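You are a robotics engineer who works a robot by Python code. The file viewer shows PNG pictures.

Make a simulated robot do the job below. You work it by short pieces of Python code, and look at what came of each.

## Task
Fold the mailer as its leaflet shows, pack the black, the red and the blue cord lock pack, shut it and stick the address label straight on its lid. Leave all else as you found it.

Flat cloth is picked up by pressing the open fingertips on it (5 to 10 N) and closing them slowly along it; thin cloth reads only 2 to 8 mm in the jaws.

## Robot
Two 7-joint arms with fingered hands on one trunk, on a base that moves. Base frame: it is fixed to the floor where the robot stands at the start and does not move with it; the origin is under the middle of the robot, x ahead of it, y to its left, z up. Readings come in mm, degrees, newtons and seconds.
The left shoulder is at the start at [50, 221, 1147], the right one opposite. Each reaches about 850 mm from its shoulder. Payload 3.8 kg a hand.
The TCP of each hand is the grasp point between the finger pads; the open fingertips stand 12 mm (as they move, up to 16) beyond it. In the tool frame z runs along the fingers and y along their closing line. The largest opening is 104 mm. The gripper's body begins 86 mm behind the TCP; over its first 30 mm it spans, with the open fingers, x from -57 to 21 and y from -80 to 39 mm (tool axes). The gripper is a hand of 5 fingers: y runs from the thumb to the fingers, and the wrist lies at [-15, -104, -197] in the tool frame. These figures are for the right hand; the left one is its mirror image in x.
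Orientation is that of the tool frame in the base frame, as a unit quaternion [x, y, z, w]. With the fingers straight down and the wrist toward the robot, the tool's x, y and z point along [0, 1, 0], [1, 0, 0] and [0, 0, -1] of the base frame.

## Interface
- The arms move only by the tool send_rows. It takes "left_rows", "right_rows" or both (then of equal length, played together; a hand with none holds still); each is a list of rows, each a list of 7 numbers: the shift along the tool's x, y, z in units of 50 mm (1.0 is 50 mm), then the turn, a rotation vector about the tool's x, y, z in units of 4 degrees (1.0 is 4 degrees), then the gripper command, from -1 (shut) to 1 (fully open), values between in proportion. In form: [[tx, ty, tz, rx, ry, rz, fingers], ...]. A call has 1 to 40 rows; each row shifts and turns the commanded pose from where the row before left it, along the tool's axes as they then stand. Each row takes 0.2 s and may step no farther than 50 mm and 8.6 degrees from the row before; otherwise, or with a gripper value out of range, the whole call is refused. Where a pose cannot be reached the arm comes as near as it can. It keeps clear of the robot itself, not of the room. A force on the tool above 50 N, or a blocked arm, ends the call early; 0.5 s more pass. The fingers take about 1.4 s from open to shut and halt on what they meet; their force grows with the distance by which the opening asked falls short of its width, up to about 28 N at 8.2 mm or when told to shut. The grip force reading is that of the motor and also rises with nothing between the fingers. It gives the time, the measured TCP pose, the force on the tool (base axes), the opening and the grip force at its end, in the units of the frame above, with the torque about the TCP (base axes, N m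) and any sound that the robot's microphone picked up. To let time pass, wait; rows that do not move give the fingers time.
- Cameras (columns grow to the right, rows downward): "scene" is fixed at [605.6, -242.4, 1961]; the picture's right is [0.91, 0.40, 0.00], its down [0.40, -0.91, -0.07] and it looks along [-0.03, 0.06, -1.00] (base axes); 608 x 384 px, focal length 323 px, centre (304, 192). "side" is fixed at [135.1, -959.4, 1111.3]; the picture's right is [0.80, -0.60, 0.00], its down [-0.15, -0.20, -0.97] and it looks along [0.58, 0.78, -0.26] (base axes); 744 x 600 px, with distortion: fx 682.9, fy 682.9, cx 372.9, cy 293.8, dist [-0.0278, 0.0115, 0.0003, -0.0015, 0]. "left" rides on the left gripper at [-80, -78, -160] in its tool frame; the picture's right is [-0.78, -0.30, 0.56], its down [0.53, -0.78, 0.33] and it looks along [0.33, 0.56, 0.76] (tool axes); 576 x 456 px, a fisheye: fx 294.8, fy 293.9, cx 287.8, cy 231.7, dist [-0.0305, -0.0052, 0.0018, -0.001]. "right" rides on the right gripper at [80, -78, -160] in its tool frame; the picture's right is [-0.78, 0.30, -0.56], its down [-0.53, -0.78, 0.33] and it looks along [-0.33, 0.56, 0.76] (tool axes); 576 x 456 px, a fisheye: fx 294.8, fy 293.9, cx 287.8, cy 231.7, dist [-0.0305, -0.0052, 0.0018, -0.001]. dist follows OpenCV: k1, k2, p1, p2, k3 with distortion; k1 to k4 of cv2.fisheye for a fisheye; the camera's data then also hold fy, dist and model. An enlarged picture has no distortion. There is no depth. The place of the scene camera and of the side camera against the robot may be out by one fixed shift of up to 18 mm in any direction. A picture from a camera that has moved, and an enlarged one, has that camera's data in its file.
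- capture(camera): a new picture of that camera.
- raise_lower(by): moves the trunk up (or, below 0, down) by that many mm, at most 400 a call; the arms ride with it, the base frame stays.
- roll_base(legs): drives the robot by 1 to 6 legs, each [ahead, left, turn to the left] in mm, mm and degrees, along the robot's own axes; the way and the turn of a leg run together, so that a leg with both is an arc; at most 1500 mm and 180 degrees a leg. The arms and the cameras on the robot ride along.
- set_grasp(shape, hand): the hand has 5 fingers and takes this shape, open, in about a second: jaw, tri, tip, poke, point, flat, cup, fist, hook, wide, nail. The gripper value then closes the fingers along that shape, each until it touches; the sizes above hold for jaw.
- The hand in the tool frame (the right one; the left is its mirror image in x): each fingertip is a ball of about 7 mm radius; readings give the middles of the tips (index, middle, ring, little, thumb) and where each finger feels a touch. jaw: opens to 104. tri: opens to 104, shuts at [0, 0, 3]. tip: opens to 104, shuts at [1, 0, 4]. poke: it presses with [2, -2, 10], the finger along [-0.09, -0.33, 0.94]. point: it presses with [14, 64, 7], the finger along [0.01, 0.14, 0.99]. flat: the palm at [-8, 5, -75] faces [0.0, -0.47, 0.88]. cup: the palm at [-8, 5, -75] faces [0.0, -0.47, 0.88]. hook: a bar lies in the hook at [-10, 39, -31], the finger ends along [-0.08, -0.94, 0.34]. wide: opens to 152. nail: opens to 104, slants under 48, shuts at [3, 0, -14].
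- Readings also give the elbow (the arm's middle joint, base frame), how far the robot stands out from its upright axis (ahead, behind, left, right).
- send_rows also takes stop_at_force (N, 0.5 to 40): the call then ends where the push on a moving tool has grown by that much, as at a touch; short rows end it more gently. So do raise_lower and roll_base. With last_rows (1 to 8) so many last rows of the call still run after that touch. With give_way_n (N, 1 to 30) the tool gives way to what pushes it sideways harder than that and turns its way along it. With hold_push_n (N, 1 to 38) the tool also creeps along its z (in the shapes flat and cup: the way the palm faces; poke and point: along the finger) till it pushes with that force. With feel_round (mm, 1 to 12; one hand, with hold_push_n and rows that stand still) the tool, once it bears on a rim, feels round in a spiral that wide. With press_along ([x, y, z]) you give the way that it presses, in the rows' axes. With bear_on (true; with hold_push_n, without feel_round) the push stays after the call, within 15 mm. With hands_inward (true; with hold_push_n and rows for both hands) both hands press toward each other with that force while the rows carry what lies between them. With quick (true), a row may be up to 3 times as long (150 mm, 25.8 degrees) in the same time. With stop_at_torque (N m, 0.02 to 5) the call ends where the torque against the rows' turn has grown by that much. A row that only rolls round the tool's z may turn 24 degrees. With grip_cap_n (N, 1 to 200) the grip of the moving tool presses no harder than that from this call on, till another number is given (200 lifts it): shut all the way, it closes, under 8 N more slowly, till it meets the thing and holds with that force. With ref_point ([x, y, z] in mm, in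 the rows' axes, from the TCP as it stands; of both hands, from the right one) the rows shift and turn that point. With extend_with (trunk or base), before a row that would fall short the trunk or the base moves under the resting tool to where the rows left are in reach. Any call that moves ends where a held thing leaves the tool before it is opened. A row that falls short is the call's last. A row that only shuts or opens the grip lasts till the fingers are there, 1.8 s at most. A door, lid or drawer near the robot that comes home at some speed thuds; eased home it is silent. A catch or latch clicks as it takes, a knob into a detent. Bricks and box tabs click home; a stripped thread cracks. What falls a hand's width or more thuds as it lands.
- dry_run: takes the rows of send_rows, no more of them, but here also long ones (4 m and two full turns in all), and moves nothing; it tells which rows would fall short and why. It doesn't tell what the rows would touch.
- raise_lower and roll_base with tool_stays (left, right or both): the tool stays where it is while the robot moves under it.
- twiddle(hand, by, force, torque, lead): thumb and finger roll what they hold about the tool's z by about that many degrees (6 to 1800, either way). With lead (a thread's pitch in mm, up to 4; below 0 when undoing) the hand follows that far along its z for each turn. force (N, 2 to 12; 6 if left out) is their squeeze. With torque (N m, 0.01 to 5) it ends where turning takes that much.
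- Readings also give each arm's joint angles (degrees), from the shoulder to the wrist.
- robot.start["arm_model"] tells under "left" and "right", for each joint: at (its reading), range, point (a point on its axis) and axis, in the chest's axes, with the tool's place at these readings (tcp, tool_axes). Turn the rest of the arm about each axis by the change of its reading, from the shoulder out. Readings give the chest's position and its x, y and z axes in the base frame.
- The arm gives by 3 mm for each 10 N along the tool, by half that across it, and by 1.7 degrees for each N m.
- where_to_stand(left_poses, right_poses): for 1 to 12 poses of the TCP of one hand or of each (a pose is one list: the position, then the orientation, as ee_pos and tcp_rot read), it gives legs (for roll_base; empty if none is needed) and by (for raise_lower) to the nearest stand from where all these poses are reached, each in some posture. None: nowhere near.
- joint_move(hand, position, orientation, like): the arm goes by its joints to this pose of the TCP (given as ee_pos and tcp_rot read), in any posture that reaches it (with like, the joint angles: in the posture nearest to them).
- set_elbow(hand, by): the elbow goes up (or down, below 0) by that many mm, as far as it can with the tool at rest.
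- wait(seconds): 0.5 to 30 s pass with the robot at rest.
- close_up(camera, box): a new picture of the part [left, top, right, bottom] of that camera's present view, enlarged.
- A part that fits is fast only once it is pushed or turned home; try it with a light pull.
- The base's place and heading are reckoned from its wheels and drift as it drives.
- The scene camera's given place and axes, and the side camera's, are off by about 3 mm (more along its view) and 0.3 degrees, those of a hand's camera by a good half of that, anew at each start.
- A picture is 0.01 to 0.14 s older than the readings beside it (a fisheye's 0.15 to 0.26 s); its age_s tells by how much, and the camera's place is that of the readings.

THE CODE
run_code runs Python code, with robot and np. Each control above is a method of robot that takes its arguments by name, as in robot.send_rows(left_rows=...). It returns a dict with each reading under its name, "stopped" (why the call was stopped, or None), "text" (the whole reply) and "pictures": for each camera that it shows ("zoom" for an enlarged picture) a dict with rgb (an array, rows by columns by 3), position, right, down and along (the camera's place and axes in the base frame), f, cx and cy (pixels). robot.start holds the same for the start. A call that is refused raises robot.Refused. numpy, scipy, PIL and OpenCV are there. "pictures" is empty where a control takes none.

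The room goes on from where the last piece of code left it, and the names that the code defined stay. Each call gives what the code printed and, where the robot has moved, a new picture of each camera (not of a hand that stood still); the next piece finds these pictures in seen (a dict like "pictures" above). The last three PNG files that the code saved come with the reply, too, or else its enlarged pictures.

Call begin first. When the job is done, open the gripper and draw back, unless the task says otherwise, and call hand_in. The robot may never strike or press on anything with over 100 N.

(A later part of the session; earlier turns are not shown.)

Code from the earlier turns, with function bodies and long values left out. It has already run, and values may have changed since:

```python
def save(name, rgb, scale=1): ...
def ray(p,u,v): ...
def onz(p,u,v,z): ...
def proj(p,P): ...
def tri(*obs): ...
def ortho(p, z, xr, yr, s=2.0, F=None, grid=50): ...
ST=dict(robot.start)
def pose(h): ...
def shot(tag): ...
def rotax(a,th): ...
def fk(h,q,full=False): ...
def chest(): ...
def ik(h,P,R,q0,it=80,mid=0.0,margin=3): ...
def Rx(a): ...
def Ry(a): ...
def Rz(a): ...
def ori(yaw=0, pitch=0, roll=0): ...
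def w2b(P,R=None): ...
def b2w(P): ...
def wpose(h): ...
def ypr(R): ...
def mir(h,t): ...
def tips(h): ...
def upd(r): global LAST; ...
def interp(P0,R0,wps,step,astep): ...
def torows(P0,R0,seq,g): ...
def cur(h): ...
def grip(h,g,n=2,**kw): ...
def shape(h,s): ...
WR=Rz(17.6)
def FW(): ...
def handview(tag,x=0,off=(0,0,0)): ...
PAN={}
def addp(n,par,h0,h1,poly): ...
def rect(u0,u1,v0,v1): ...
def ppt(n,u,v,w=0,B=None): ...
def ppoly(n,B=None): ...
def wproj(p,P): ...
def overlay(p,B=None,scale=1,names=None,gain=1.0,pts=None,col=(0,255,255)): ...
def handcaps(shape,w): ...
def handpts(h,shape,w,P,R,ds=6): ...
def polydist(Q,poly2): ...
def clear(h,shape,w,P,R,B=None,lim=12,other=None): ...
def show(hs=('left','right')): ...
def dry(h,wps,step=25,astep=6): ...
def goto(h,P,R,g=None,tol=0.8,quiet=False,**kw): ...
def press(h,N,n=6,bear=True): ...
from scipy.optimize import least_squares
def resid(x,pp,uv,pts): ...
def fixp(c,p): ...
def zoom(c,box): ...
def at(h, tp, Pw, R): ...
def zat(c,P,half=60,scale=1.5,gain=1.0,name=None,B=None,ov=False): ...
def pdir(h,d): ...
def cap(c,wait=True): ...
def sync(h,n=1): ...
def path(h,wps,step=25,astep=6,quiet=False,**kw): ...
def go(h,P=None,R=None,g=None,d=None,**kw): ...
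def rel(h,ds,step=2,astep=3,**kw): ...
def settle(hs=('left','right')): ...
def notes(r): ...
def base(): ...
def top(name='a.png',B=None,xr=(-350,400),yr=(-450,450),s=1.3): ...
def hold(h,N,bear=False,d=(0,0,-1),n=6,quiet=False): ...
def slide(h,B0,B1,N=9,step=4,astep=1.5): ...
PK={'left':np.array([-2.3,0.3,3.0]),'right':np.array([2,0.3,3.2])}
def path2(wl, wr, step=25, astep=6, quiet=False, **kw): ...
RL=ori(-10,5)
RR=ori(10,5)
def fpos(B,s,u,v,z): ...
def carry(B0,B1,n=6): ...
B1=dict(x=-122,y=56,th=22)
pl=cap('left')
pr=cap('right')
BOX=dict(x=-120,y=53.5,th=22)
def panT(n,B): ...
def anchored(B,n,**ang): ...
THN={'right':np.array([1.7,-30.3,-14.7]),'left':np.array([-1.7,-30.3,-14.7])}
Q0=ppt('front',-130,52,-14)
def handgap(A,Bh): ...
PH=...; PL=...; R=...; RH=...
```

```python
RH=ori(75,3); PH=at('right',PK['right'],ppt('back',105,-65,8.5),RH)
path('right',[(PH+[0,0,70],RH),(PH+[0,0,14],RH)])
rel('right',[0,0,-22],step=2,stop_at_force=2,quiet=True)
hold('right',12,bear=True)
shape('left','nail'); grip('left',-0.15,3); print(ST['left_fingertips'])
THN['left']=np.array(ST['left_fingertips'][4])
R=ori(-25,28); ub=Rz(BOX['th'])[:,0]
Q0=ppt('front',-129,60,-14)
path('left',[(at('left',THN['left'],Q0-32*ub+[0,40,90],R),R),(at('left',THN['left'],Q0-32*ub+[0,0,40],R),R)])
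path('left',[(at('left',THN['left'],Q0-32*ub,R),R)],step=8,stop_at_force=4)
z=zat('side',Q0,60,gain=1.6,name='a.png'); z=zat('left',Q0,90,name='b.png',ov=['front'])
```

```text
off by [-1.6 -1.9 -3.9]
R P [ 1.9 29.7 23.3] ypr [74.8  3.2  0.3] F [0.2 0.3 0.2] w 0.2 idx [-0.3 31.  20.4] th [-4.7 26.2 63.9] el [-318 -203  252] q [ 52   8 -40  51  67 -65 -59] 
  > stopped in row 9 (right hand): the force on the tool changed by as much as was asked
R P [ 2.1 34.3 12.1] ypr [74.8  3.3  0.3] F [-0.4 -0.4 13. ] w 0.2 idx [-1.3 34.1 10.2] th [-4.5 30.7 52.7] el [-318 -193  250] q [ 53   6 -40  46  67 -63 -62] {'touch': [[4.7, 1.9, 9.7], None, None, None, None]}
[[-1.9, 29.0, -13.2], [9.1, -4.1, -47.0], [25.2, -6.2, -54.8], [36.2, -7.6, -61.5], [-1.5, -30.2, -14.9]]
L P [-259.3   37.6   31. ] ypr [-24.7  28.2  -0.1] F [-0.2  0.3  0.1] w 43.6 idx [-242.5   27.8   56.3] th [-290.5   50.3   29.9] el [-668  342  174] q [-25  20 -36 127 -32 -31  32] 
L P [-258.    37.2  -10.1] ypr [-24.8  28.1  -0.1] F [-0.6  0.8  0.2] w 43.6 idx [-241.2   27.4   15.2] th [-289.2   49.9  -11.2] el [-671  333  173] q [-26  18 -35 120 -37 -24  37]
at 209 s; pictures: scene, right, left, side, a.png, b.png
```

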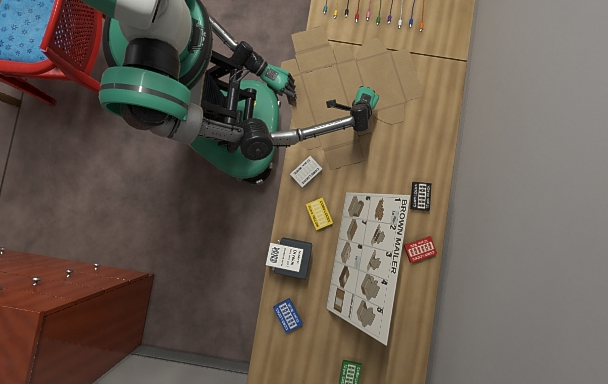

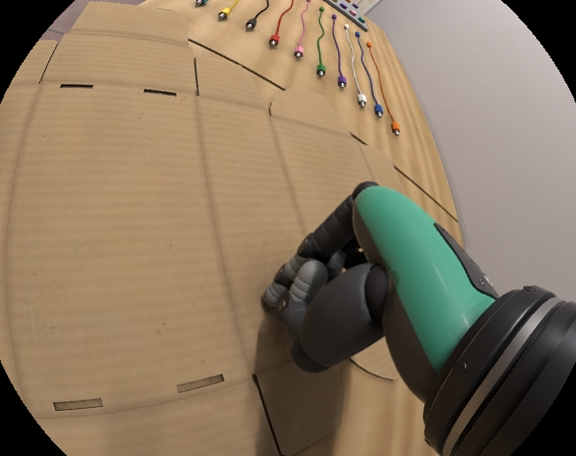

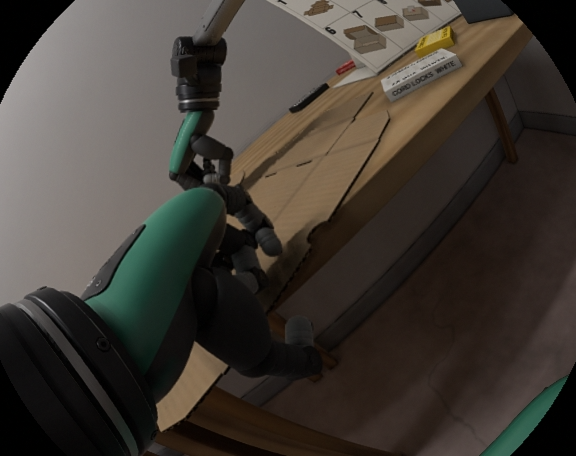

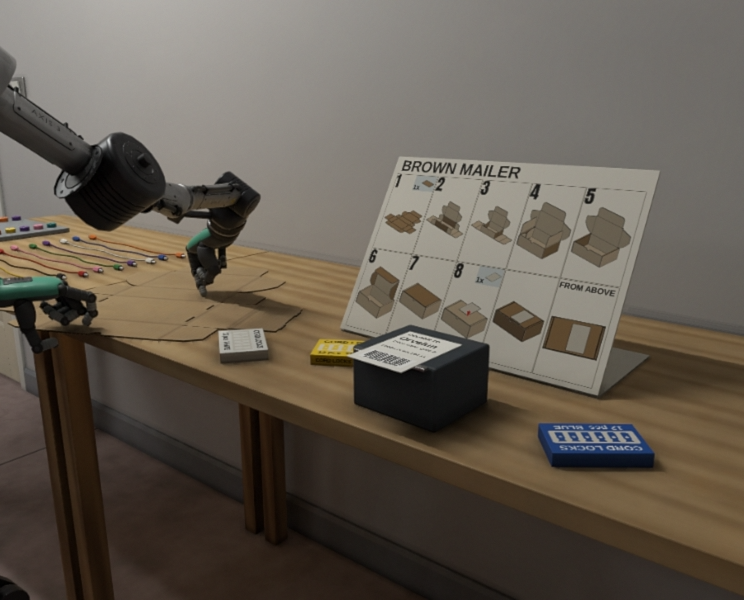

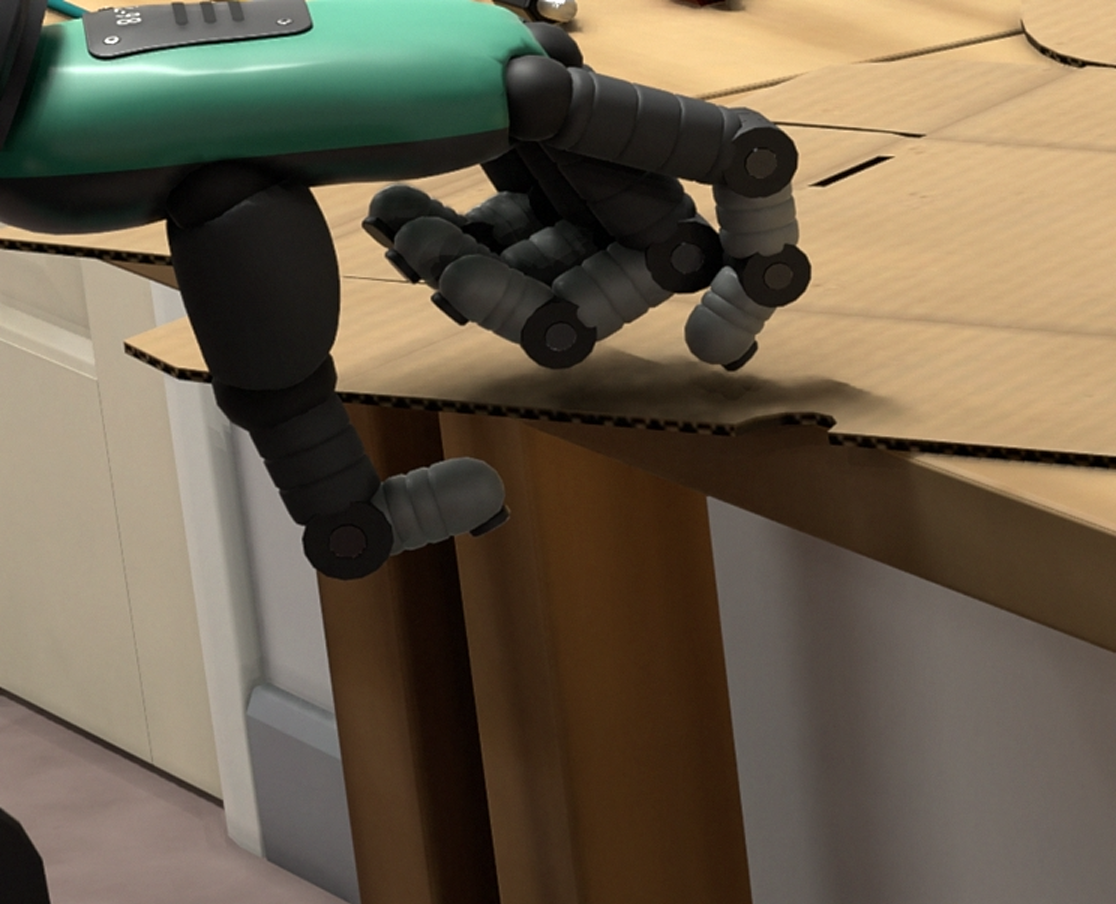

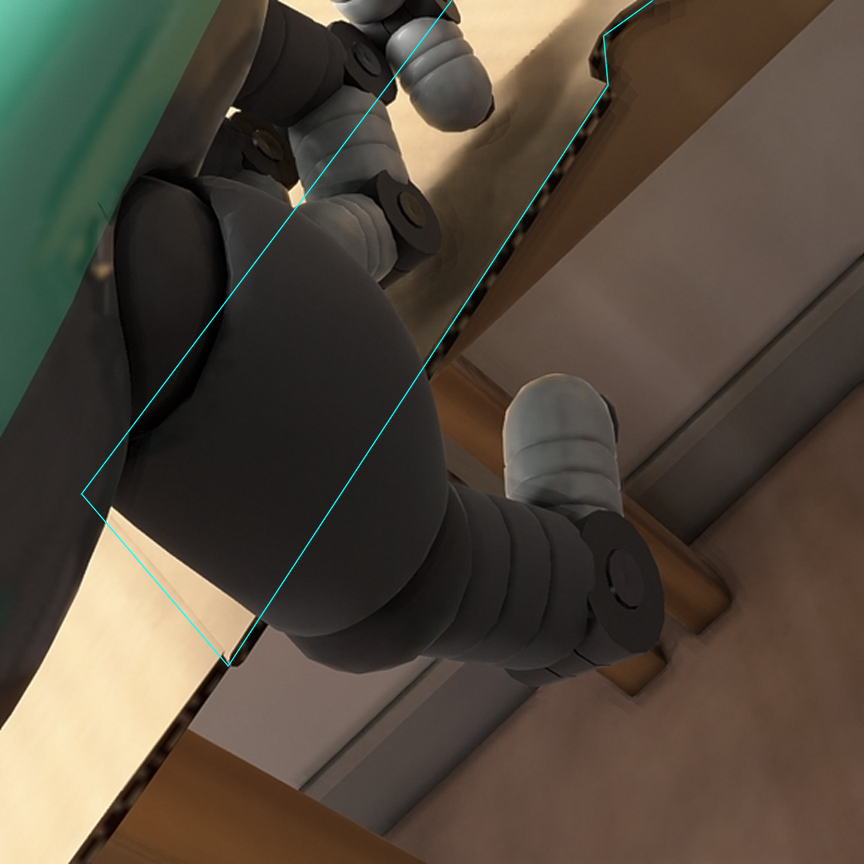

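```python
path('left',[(at('left',THN['left'],ppt('front',-131,60,-14),R),R)],step=4,stop_at_force=3)
def valley(angs):
    return [(at('left',THN['left'],ppt('front',-131,60,-9.5,anchored(BOX,'back',back=a)),R),R) for a in angs]
path('left',valley([0,5,10]),step=6); print(upd(robot.wait(seconds=0.8))['left_contact_force'])
path('left',valley([15,20]),step=6); print(upd(robot.wait(seconds=0.8))['left_contact_force'],ST['right_contact_force'])
def sideview(B=None,name='a.png',box=[0,120,400,400],ov=None,gain=1.4,scale=1.8):
    z=zoom('side',box); save(name,overlay(z,B,scale,ov,gain)); return z
z=sideview(anchored(BOX,'back',back=20))
```

```text
> stopped in row 8 (left hand): the force on the tool changed by as much as was asked
L P [-233.6   46.8   -9.8] ypr [-24.7  28.2  -0.1] F [-2.2 -0.3 -0.5] w 44.1 idx [-216.8   37.    15.5] th [-263.8   59.   -10.8] el [-648  345  167] q [-21  20 -34 118 -32 -25  36] {'touch': [None, None, None, None, [8.4, -43.2, -35.5]]}
L P [-231.4   47.1   24.8] ypr [-25.1  28.2  -0.1] F [-1.2 -1.1 -0.5] w 44.1 idx [-214.7   37.2   50.1] th [-262.1   60.3   23.3] el [-640  356  168] q [-20  23 -36 125 -27 -31  34] {'touch': [None, None, None, None, [8.8, -42.4, -31.9]]}
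[-0.4, -0.5, -0.8]
L P [-223.8   50.5   59.9] ypr [-25.2  28.2  -0.1] F [-0.3  1.7 -1.6] w 44.8 idx [-207.1   40.7   85.3] th [-255.8   64.7   59.1] el [-621  366  166] q [-17  25 -36 130 -22 -38  31] {'touch': [None, None, None, None, [0.2, -25.9, -19.7]]}
[0.5, 0.3, -0.6] [-2.1, -4.0, 12.9]
at 217 s; pictures: scene, right, left, side, a.png
```

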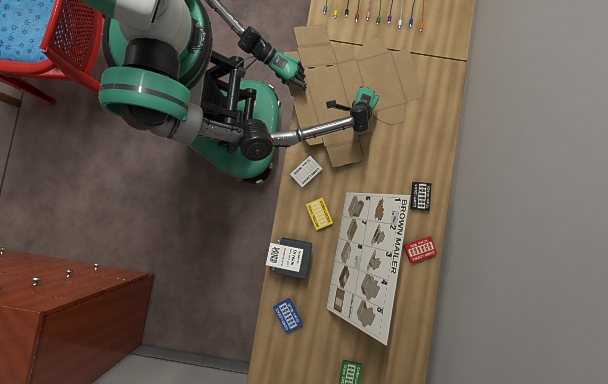

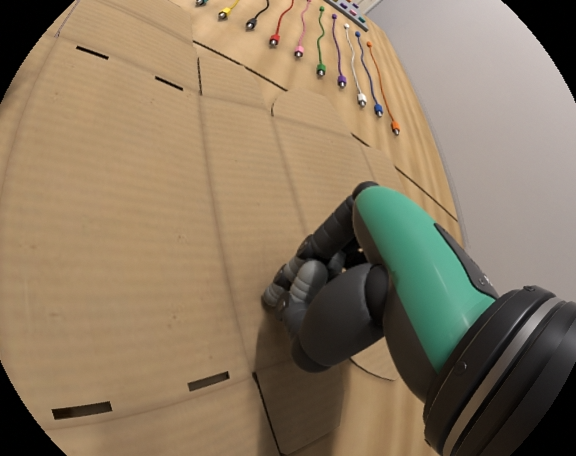

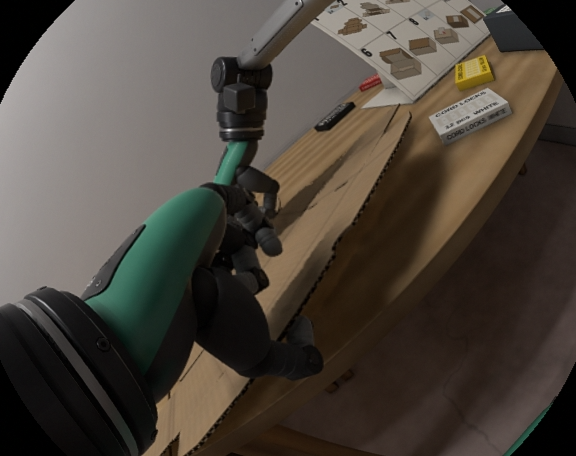

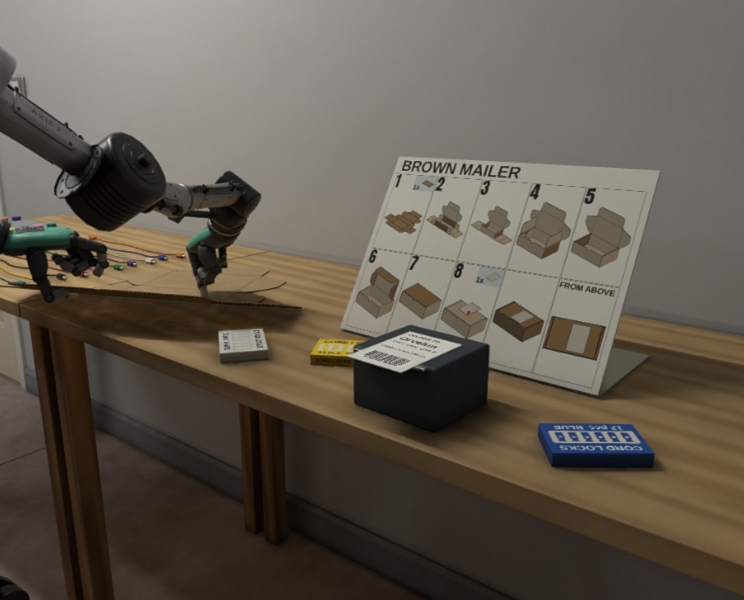

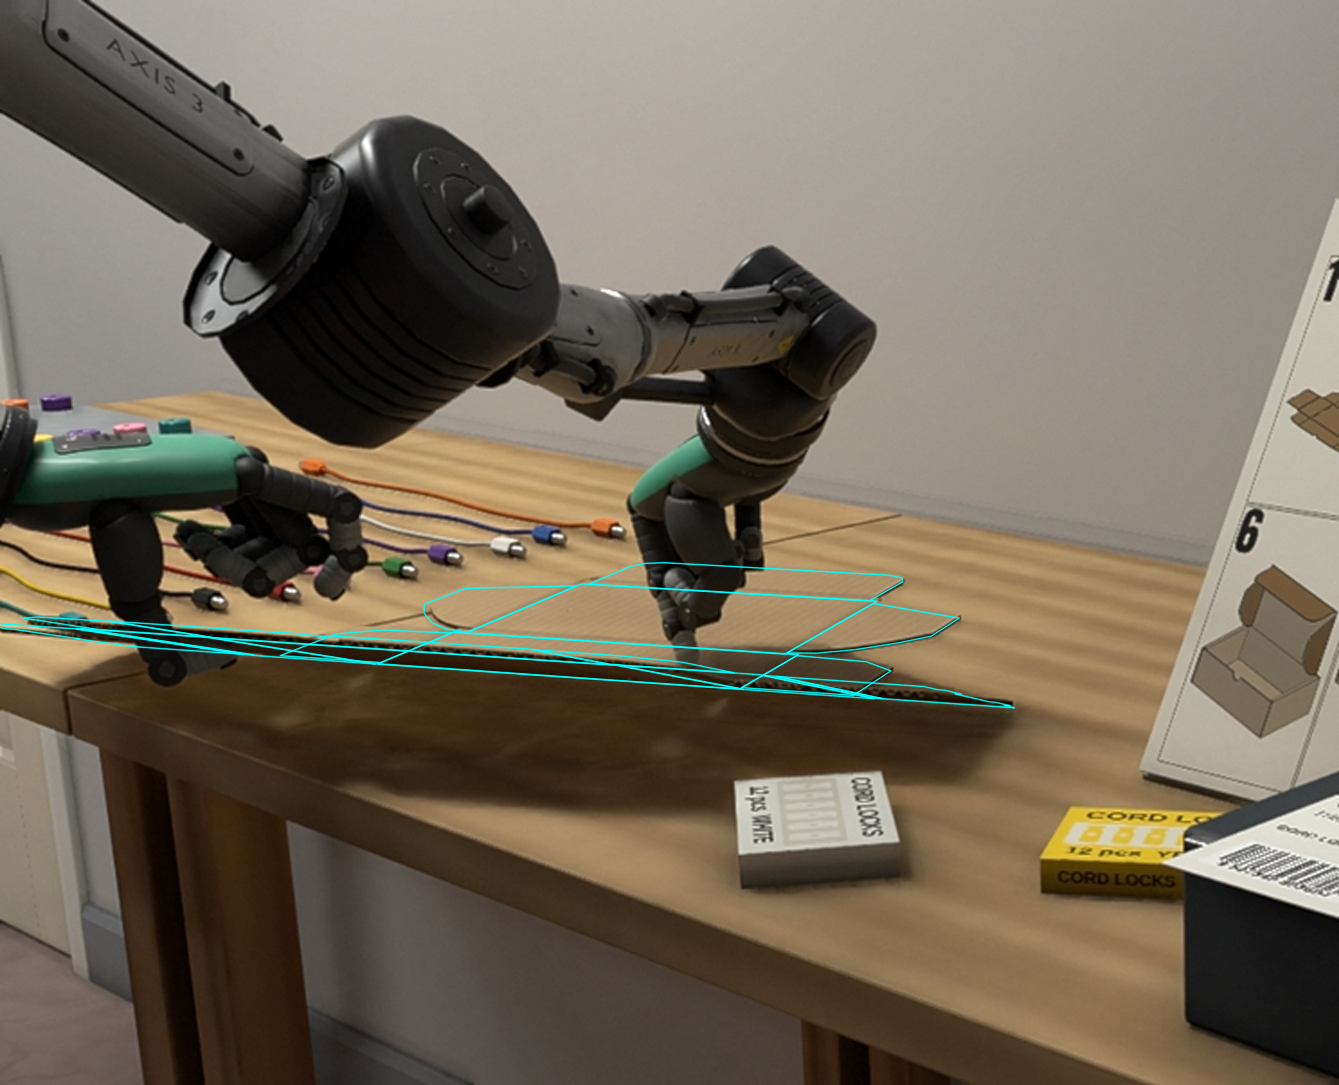

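```python
for a in ([25,30,35],[40,45,50]):
    path('left',valley(a),step=6); r=upd(robot.wait(seconds=0.8)); print(WR.T@np.array(r['left_contact_force']),ST['right_contact_force'])
z=sideview(anchored(BOX,'back',back=50))
path('left',valley([45,40,35,30,25]),step=6); upd(robot.wait(seconds=1)); show('left')
z=sideview(anchored(BOX,'back',back=25),'b.png')
```

```text
L P [-204.7   57.8  108.6] ypr [-25.1  27.8   0.1] F [-0.2 -0.4 -1.9] w 44.6 idx [-187.9   47.8  133.8] th [-236.6   71.7  107.2] el [-594  375  162] q [-10  27 -35 136 -13 -47  27] {'touch': [None, None, None, None, [1.5, -25.4, -7.5]]}
[-1.17 -0.05 -1.3 ] [0.8, -0.8, 13.3]
L P [-173.8   69.2  149.2] ypr [-25.   27.8   0.1] F [-2.7 -1.7  1.2] w 44.4 idx [-157.    59.2  174.4] th [-205.9   81.7  148.5] el [-548  383  162] q [ -1  28 -33 138  -3 -55  26] {'touch': [None, None, None, None, [2.0, -26.2, -8.3]]}
[-2.52 -0.99  1.2 ] [1.4, 1.5, 12.2]
L P [-216.9   51.3   77. ] ypr [-25.1  27.8   0.1] F [-0.3  0.1  0.2] w 44.2 idx [-200.1   41.3  102.2] th [-247.8   64.7   76.2] el [-615  371  164] q [-14  26 -36 132 -19 -42  30] {'touch': [None, None, None, None, [1.1, -25.9, -6.8]]}
L P [-216.9   51.3   77. ] ypr [-25.1  27.8   0.1] F [-0.1  0.   0.2] w 44.2 idx [-200.1   41.3  102.2] th [-247.8   64.7   76.2] el [-615  371  164] q [-14  26 -36 132 -19 -42  30]
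at 228 s; pictures: scene, right, left, side, a.png, b.png
```

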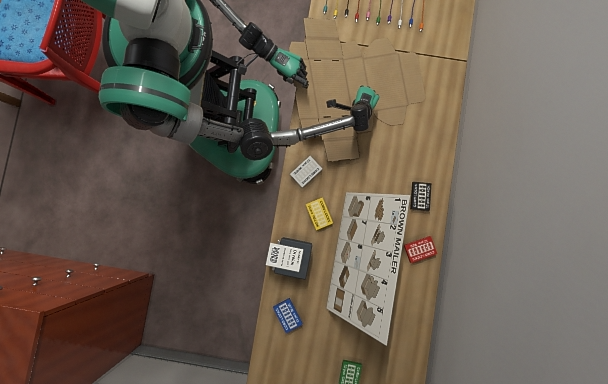

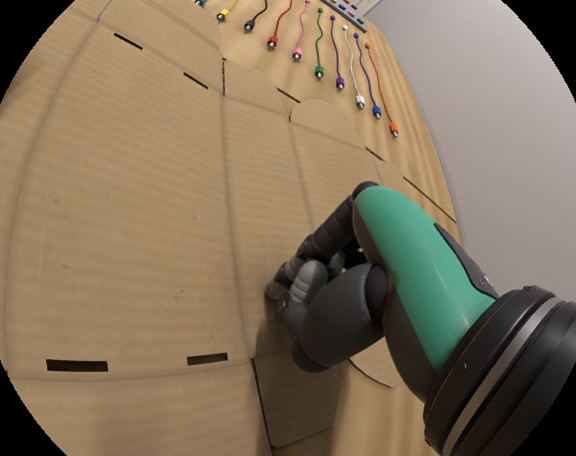

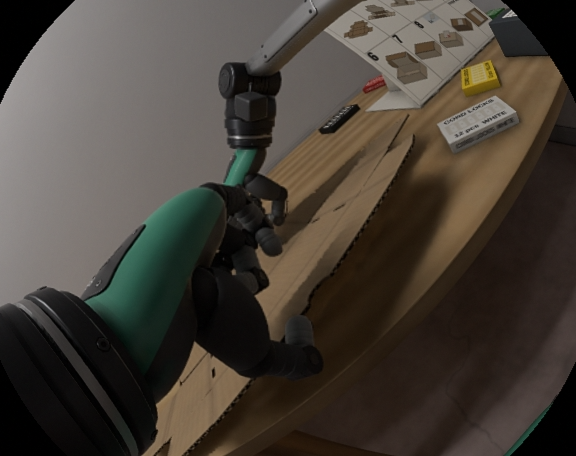

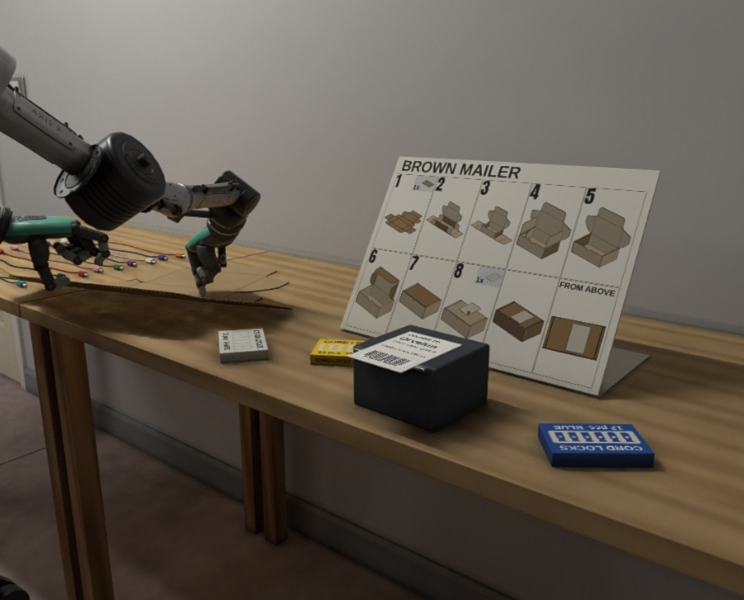

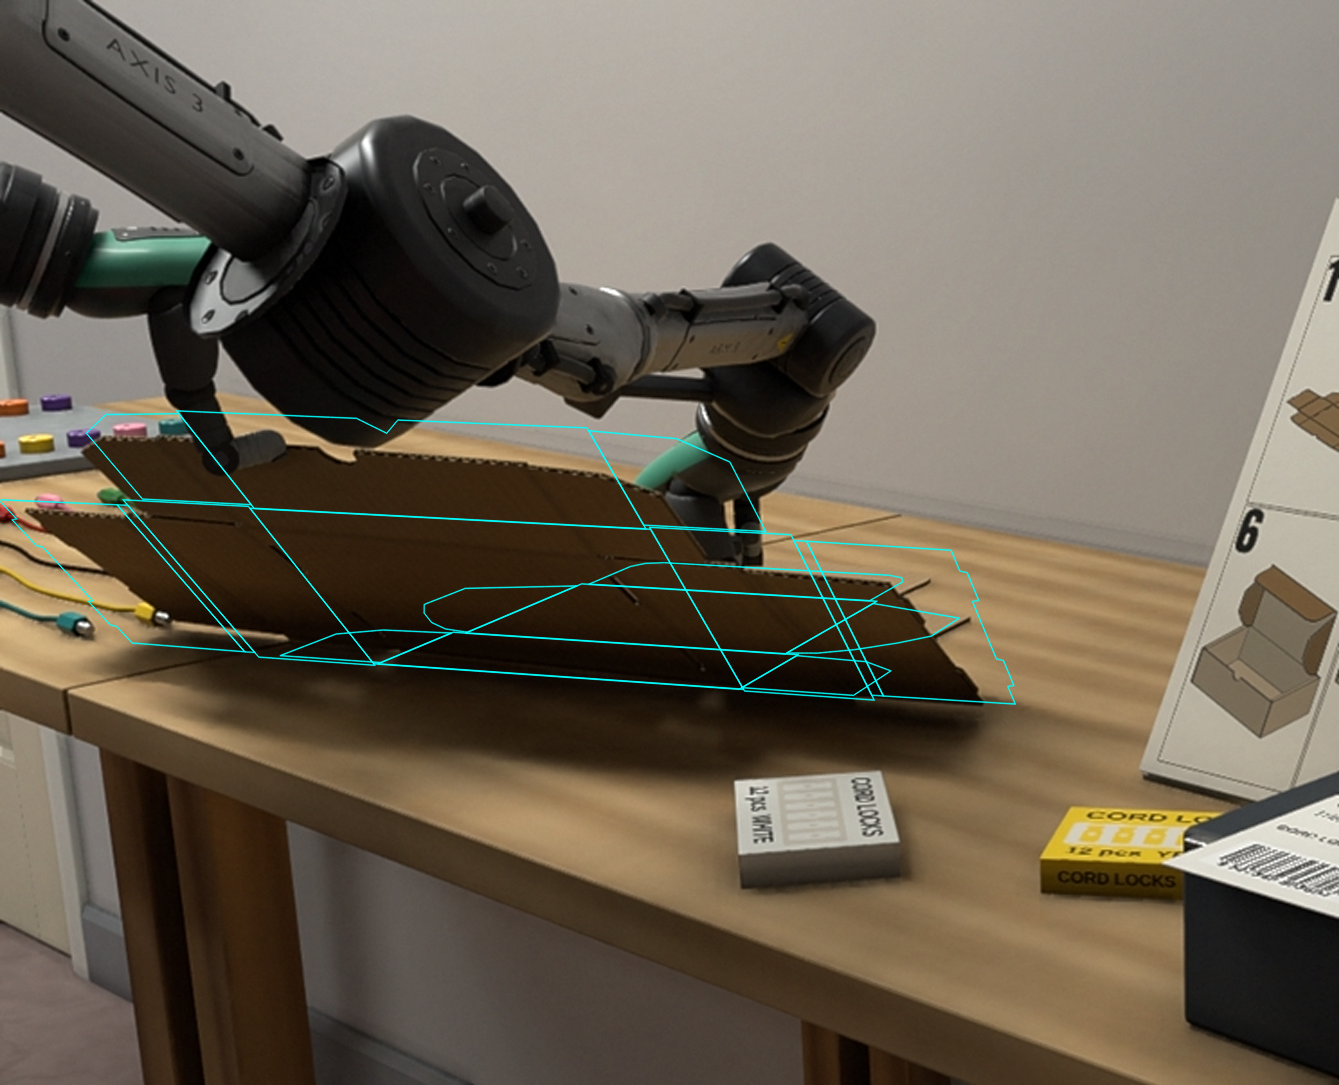

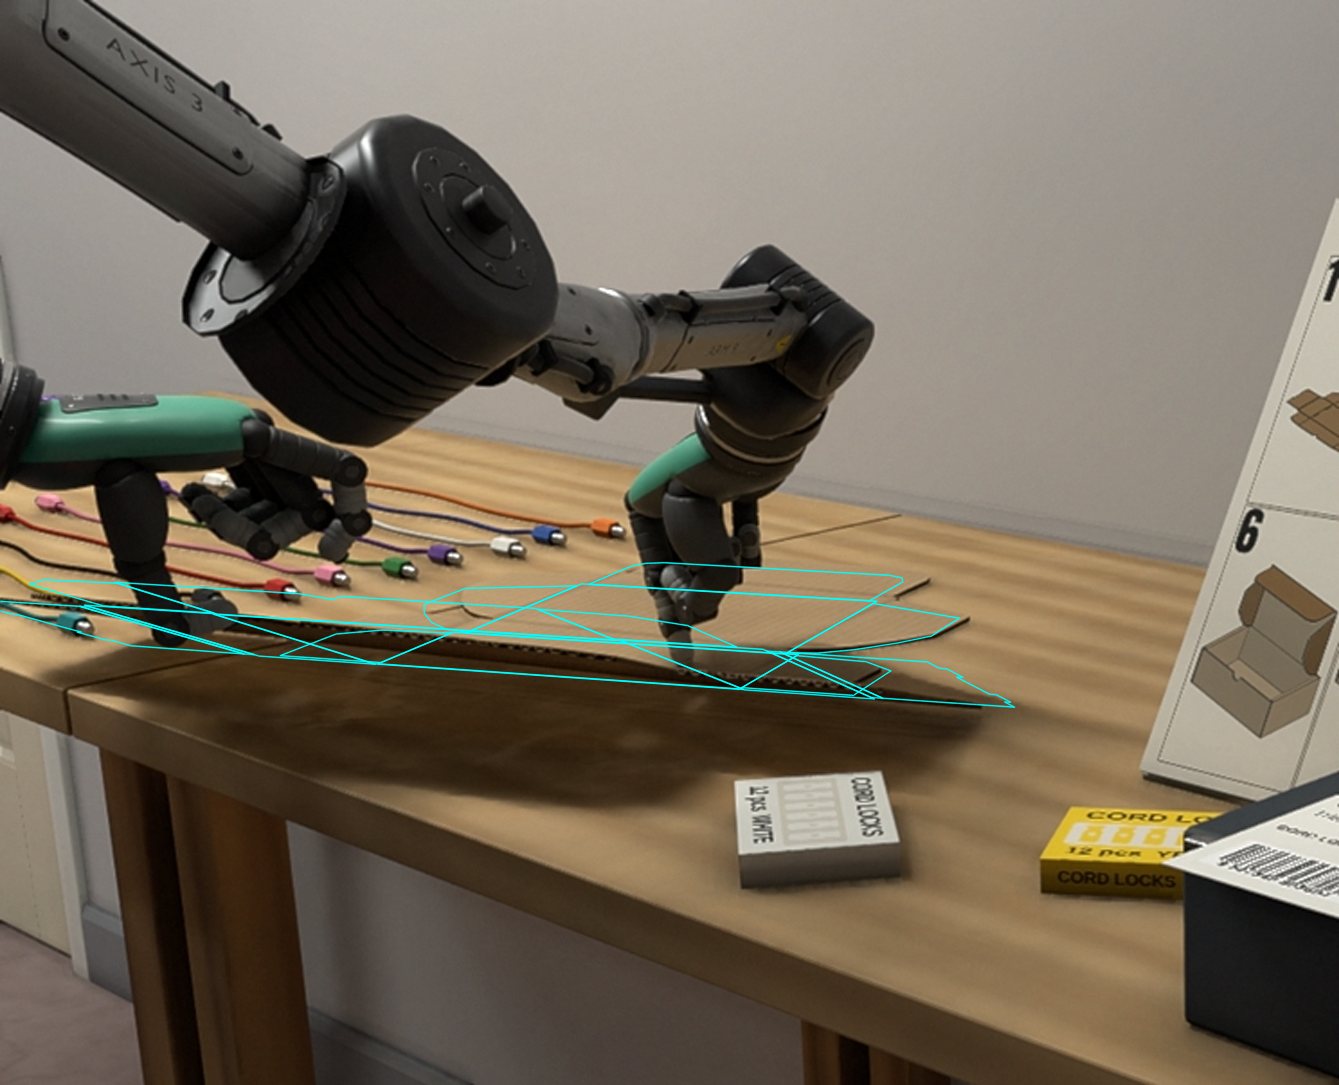

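```python
rel('left',[[-25,-8,-8]],step=6); upd(robot.wait(seconds=1.5))
def fit(obs,keys,B=None,anchor=None,prior=1e-3):
    # obs: (picture, scale, panel, u, v, px, py)
    B=dict(B or BOX)
    def mk(x):
        b={**B,**dict(zip(keys,x))}
        if anchor:
            b0={**b,anchor:0}; return anchored(b0,anchor,**{anchor:b.get(anchor,0)})
        return b
    x0=np.array([B.get(k,0) for k in keys],float)
    def f(x):
        b=mk(x); return np.r_[np.concatenate([(wproj(p,ppt(n,u*1.01,v*1.01,0,b))[0]+0.5)*s-0.5-[px,py] for p,s,n,u,v,px,py in obs]),prior*(x-x0)]
    r=least_squares(f,x0); print(dict(zip(keys,r.x.round(1))),'res',r.fun[:2*len(obs)].round(1)); return mk(r.x)
Bg=anchored(dict(x=-130,y=68,th=15),'back',back=18)
top('a.png',Bg); z=sideview(Bg,'b.png',ov=[])
pr=cap('right'); save('c.png',overlay(pr,Bg,scale=2))
```

```text
L P [-244.9   42.6   70.7] ypr [-25.1  27.8   0.1] F [-0.9 -0.5 -0.2] w 44.2 idx [-228.    32.6   95.9] th [-275.7   56.1   69.9] el [-637  364  167] q [-19  24 -38 133 -25 -40  31]
at 232 s; pictures: scene, left, side, a.png, b.png, c.png
```

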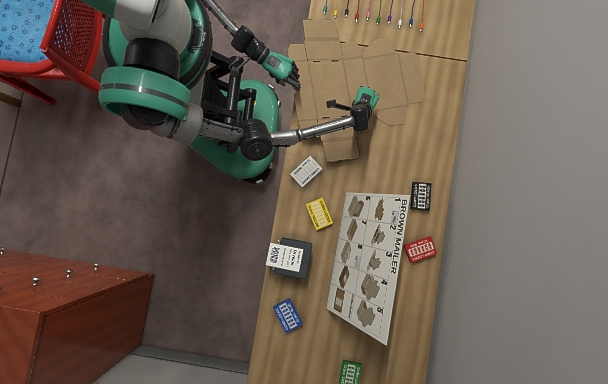

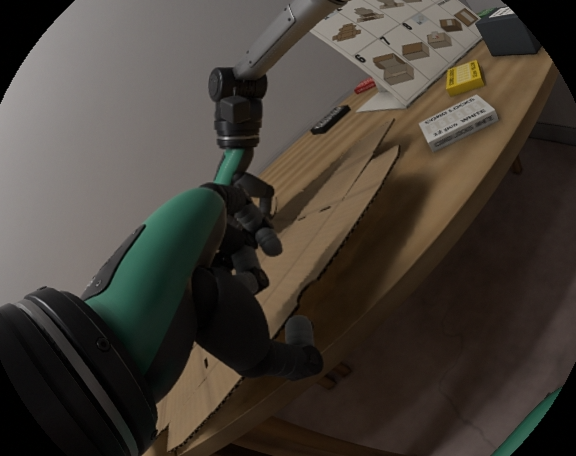

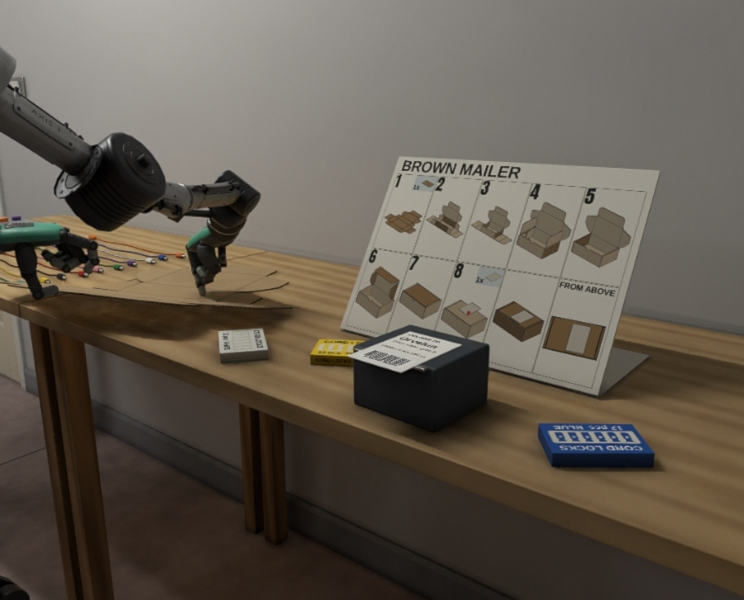

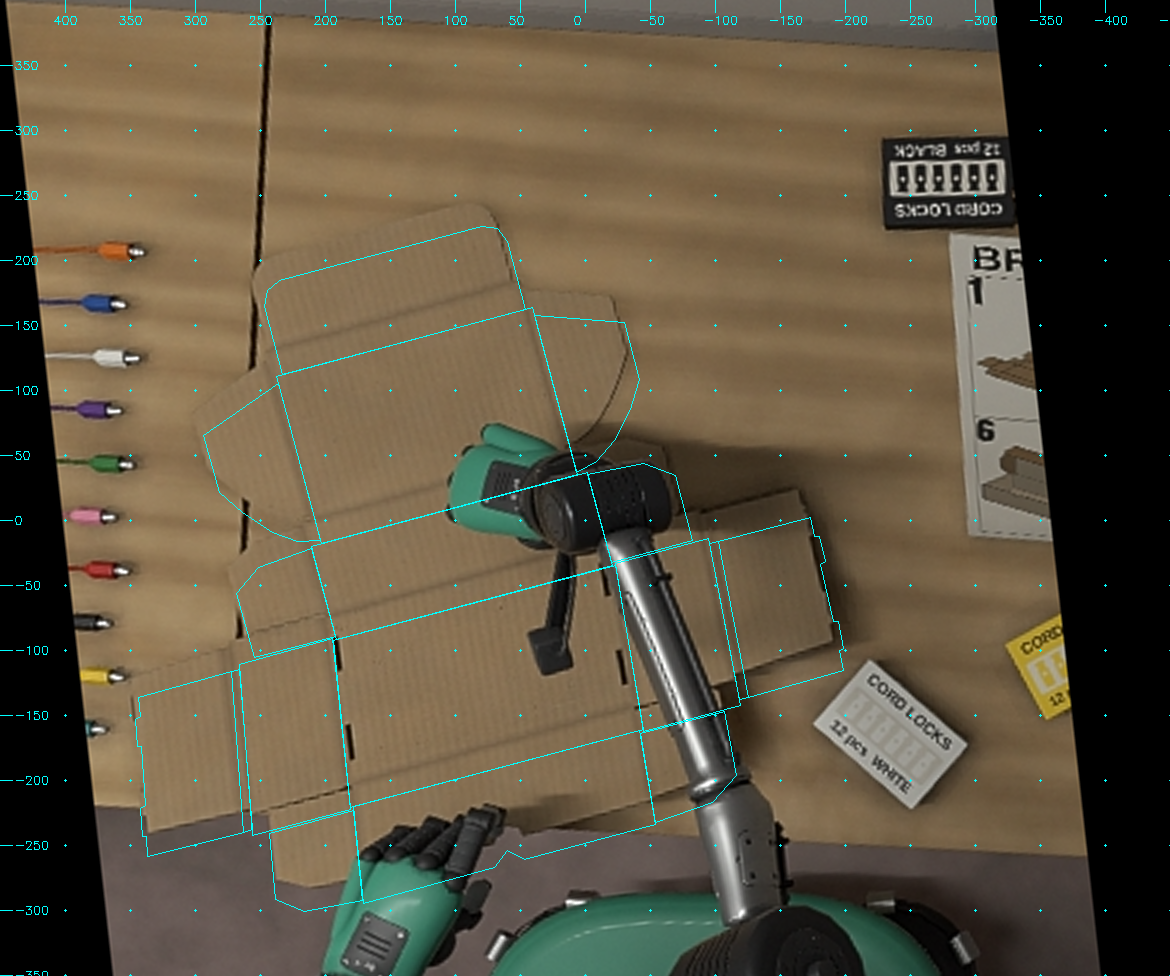

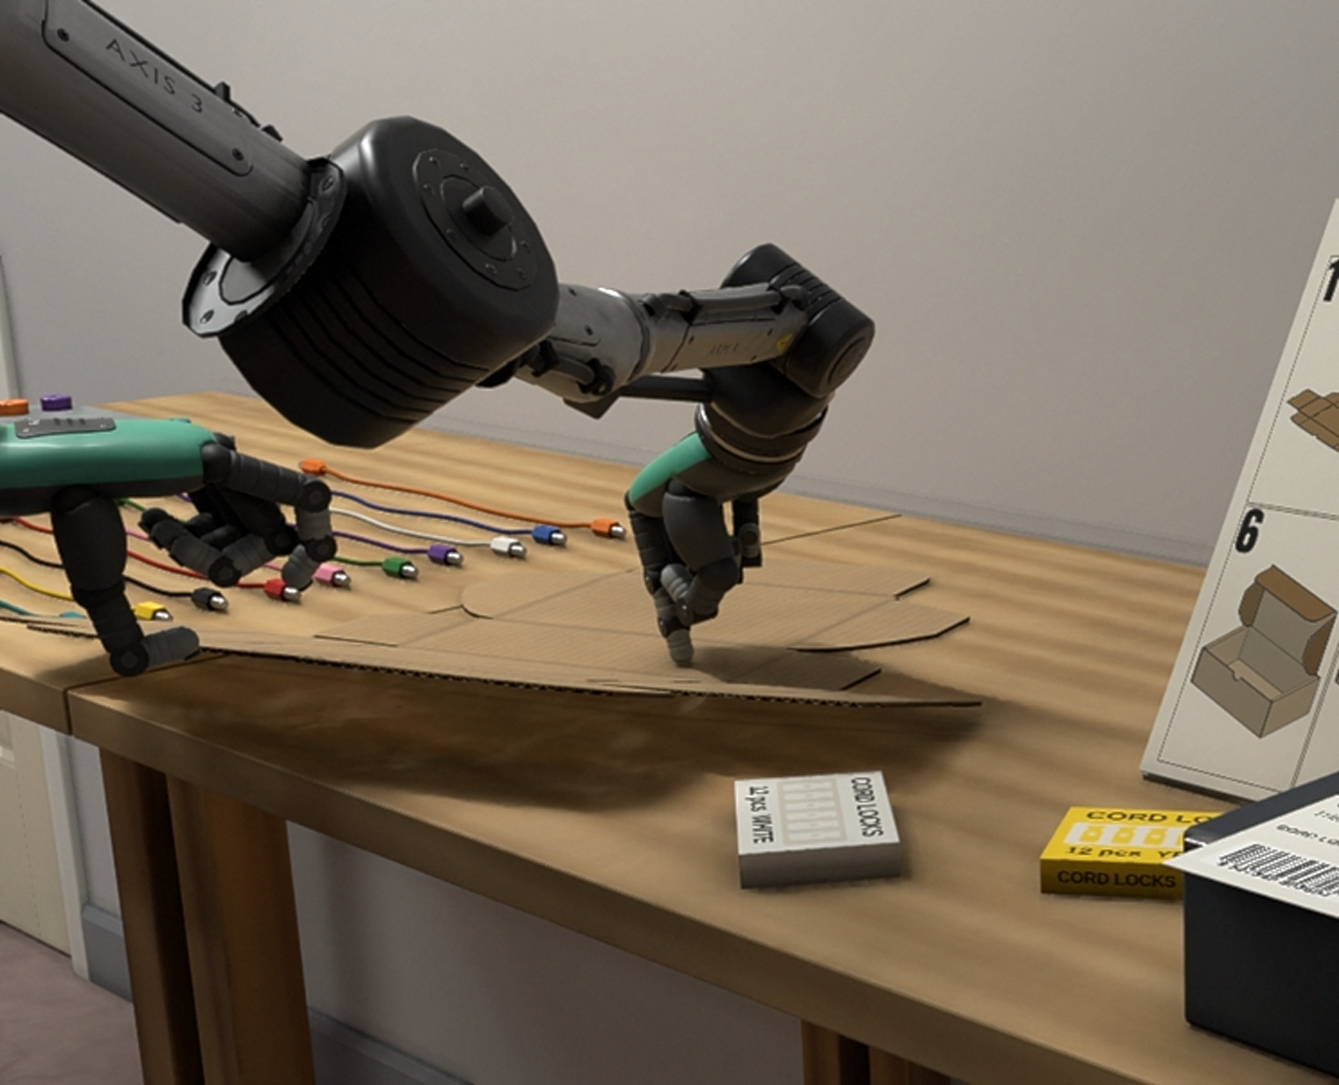

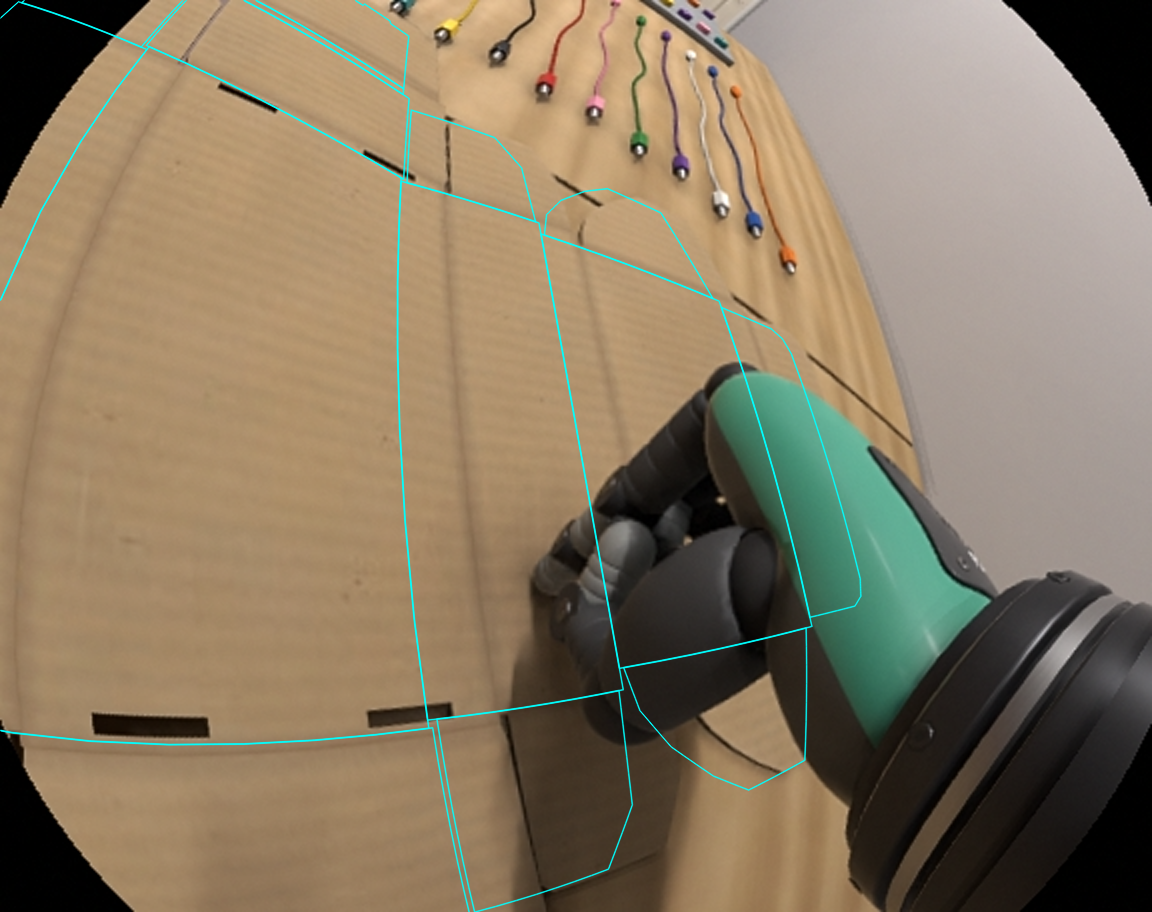

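```python
obs=[(pr,2,'floor',-36.3,-106,150,725),(pr,2,'floor',36.3,-106,410,715),(pr,2,'floor',-36.3,106,247,98),(pr,2,'floor',36.3,106,389,165),(pr,2,'back',70,109,448,192),(pr,2,'back',70,173,449,120),(pr,2,'back',70,-173,541,890),(z,1.8,'dustR',245,-166,969,620),(z,1.8,'inR',65,-265,980,703)]
Bf=fit(obs,['x','y','th','back'],B=dict(x=-111,y=73,th=15,back=18),anchor='back')
BOX={k:Bf[k] for k in('x','y','th','back')}
def bp(u,v,z,B=None):
    B=B or BOX; return Rz(B['th'])@np.array([u,v,z],float)+np.array([B['x'],B['y'],0])
def bo(yaw,pitch=0,roll=0,B=None): return ori(yaw+(B or BOX)['th'],pitch,roll)
RH=bo(75,0); PH=bp(12,-45,14)
for a in (0,45,90,120):
    B={**BOX,'front':a}; R=bo(-40,28); Q=ppt('front',-131,75,-9.5,B); PL=at('left',THN['left'],Q,R)
    print(a,Q.round(),handgap(('left','nail',44,PL,R),('right','tip',75,PH,RH)),'L',clear('left','nail',44,PL,R,B),'R',clear('right','tip',75,PH,RH,B,lim=25))
dry('right',[(PH+[0,0,70],RH),(PH,RH)])
```

```text
{'x': np.float64(-108.3), 'y': np.float64(73.9), 'th': np.float64(15.6), 'back': np.float64(15.2)} res [ 1.1 -4.   1.7 -4.9 -0.1 -0.  -0.9  1.  -1.6  0.4 -5.4 -0.9 -2.5  0.9  7.5 -0.5 10.8 10. ]
0 [-255.  111.   -8.] (90, 'f0', 'f0') L {'front': ('t', -5), 'efL': ('t', 9), 'table': ('t', -25)} R {'floor': ('f0', 0), 'sideR': ('t', 17), 'table': ('f0', 3)}
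45 [-243.  114.   39.] (72, 'f0', 'palm') L {'front': ('t', -1)} R {'floor': ('f0', 0), 'sideR': ('t', 17), 'table': ('f0', 3)}
90 [-204.  125.   64.] (44, 'f0', 'palm') L {'front': ('t', -1)} R {'floor': ('f0', 0), 'sideR': ('t', 17), 'table': ('f0', 3)}
120 [-172.  134.   60.] (31, 'f0', 'palm') L {'front': ('t', -1)} R {'floor': ('f0', 0), 'front': ('t', 18), 'sideR': ('t', 17), 'table': ('f0', 3)}
every row is in reach
right fingertips at the last pose, as now bent (base frame): [[522.0, 189.0, 784.0], [533.0, 189.0, 834.0], [549.0, 191.0, 843.0], [562.0, 193.0, 849.0], [519.0, 186.0, 829.0]]
at 232 s; pictures: scene, side
```

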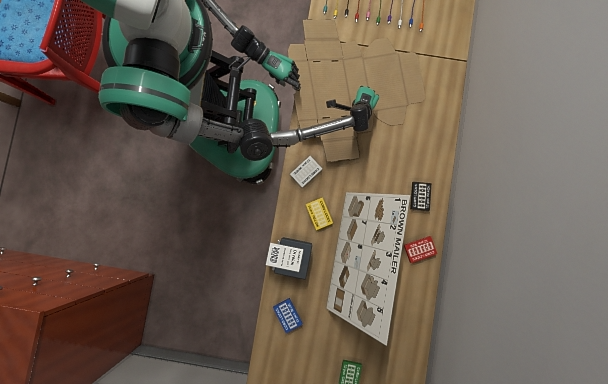

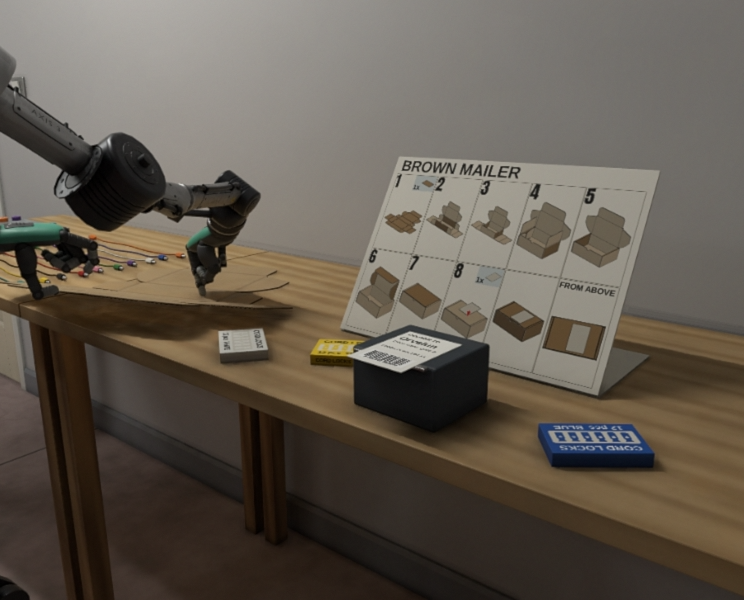

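```python
rel('left',[[-20,10,20]],step=10,quiet=True)
rel('right',[[0,0,12]],step=2,quiet=True); rel('right',[[0,0,65]],step=12,quiet=True)
shape('right','tip'); grip('right',0.5,2); settle(); print(ST['right_fingertips'])
go('right',PH+[0,0,65],RH)
z=sideview(BOX,'a.png',ov=[])
rel('right',[0,0,-35],step=5,stop_at_force=3)
rel('right',[0,0,-36],step=2,stop_at_force=4)
hold('right',18,bear=True)
z=sideview(BOX,'b.png'); top('c.png')
```

```text
off by [-1.5 -3.  -7.8]
off by [-1.  -3.1 -6.5]
[[-0.1, 45.7, 4.2], [-8.9, -4.5, -46.9], [-24.9, -6.7, -54.5], [-35.8, -8.0, -61.9], [0.0, -46.9, 2.8]]
R P [-84.2  36.4  78.6] ypr [90.1 -0.1  0. ] F [-0.1  0.  -0.1] w 78.0 idx [-84.2  82.1  74.3] th [-84.1 -10.5  75.9] el [-343 -245  231] q [ 47  16 -42  78  67 -80 -54] 
R P [-84.6  33.6  45.3] ypr [90.1 -0.1  0. ] F [-0.1  0.3  0.3] w 78.0 idx [-84.6  79.2  41. ] th [-84.5 -13.3  42.6] el [-350 -242  225] q [ 44  15 -43  75  67 -76 -58] 
  > stopped in row 18 (right hand): the force on the tool changed by as much as was asked
R P [-84.1  36.3  13.4] ypr [90.1  0.1  0.1] F [ 0.8 -0.4  2. ] w 78.1 idx [-84.2  82.1   9.3] th [-84.1 -10.5  10.5] el [-352 -235  220] q [ 43  14 -44  70  66 -74 -61] {'touch': [[3.3, 51.1, 11.2], None, None, None, None]}
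R P [-84.7  37.3  13.7] ypr [90.1  0.3 -0.2] F [-1.7 -3.1 17. ] w 78.5 idx [-84.8  82.2  10. ] th [-83.5 -11.2  10.6] el [-353 -232  215] q [ 43  14 -43  70  66 -73 -62] {'touch': [[3.2, 50.1, 10.2], None, None, None, [3.9, -53.5, 9.8]]}
at 248 s; pictures: scene, right, left, side, a.png, b.png, c.png
```

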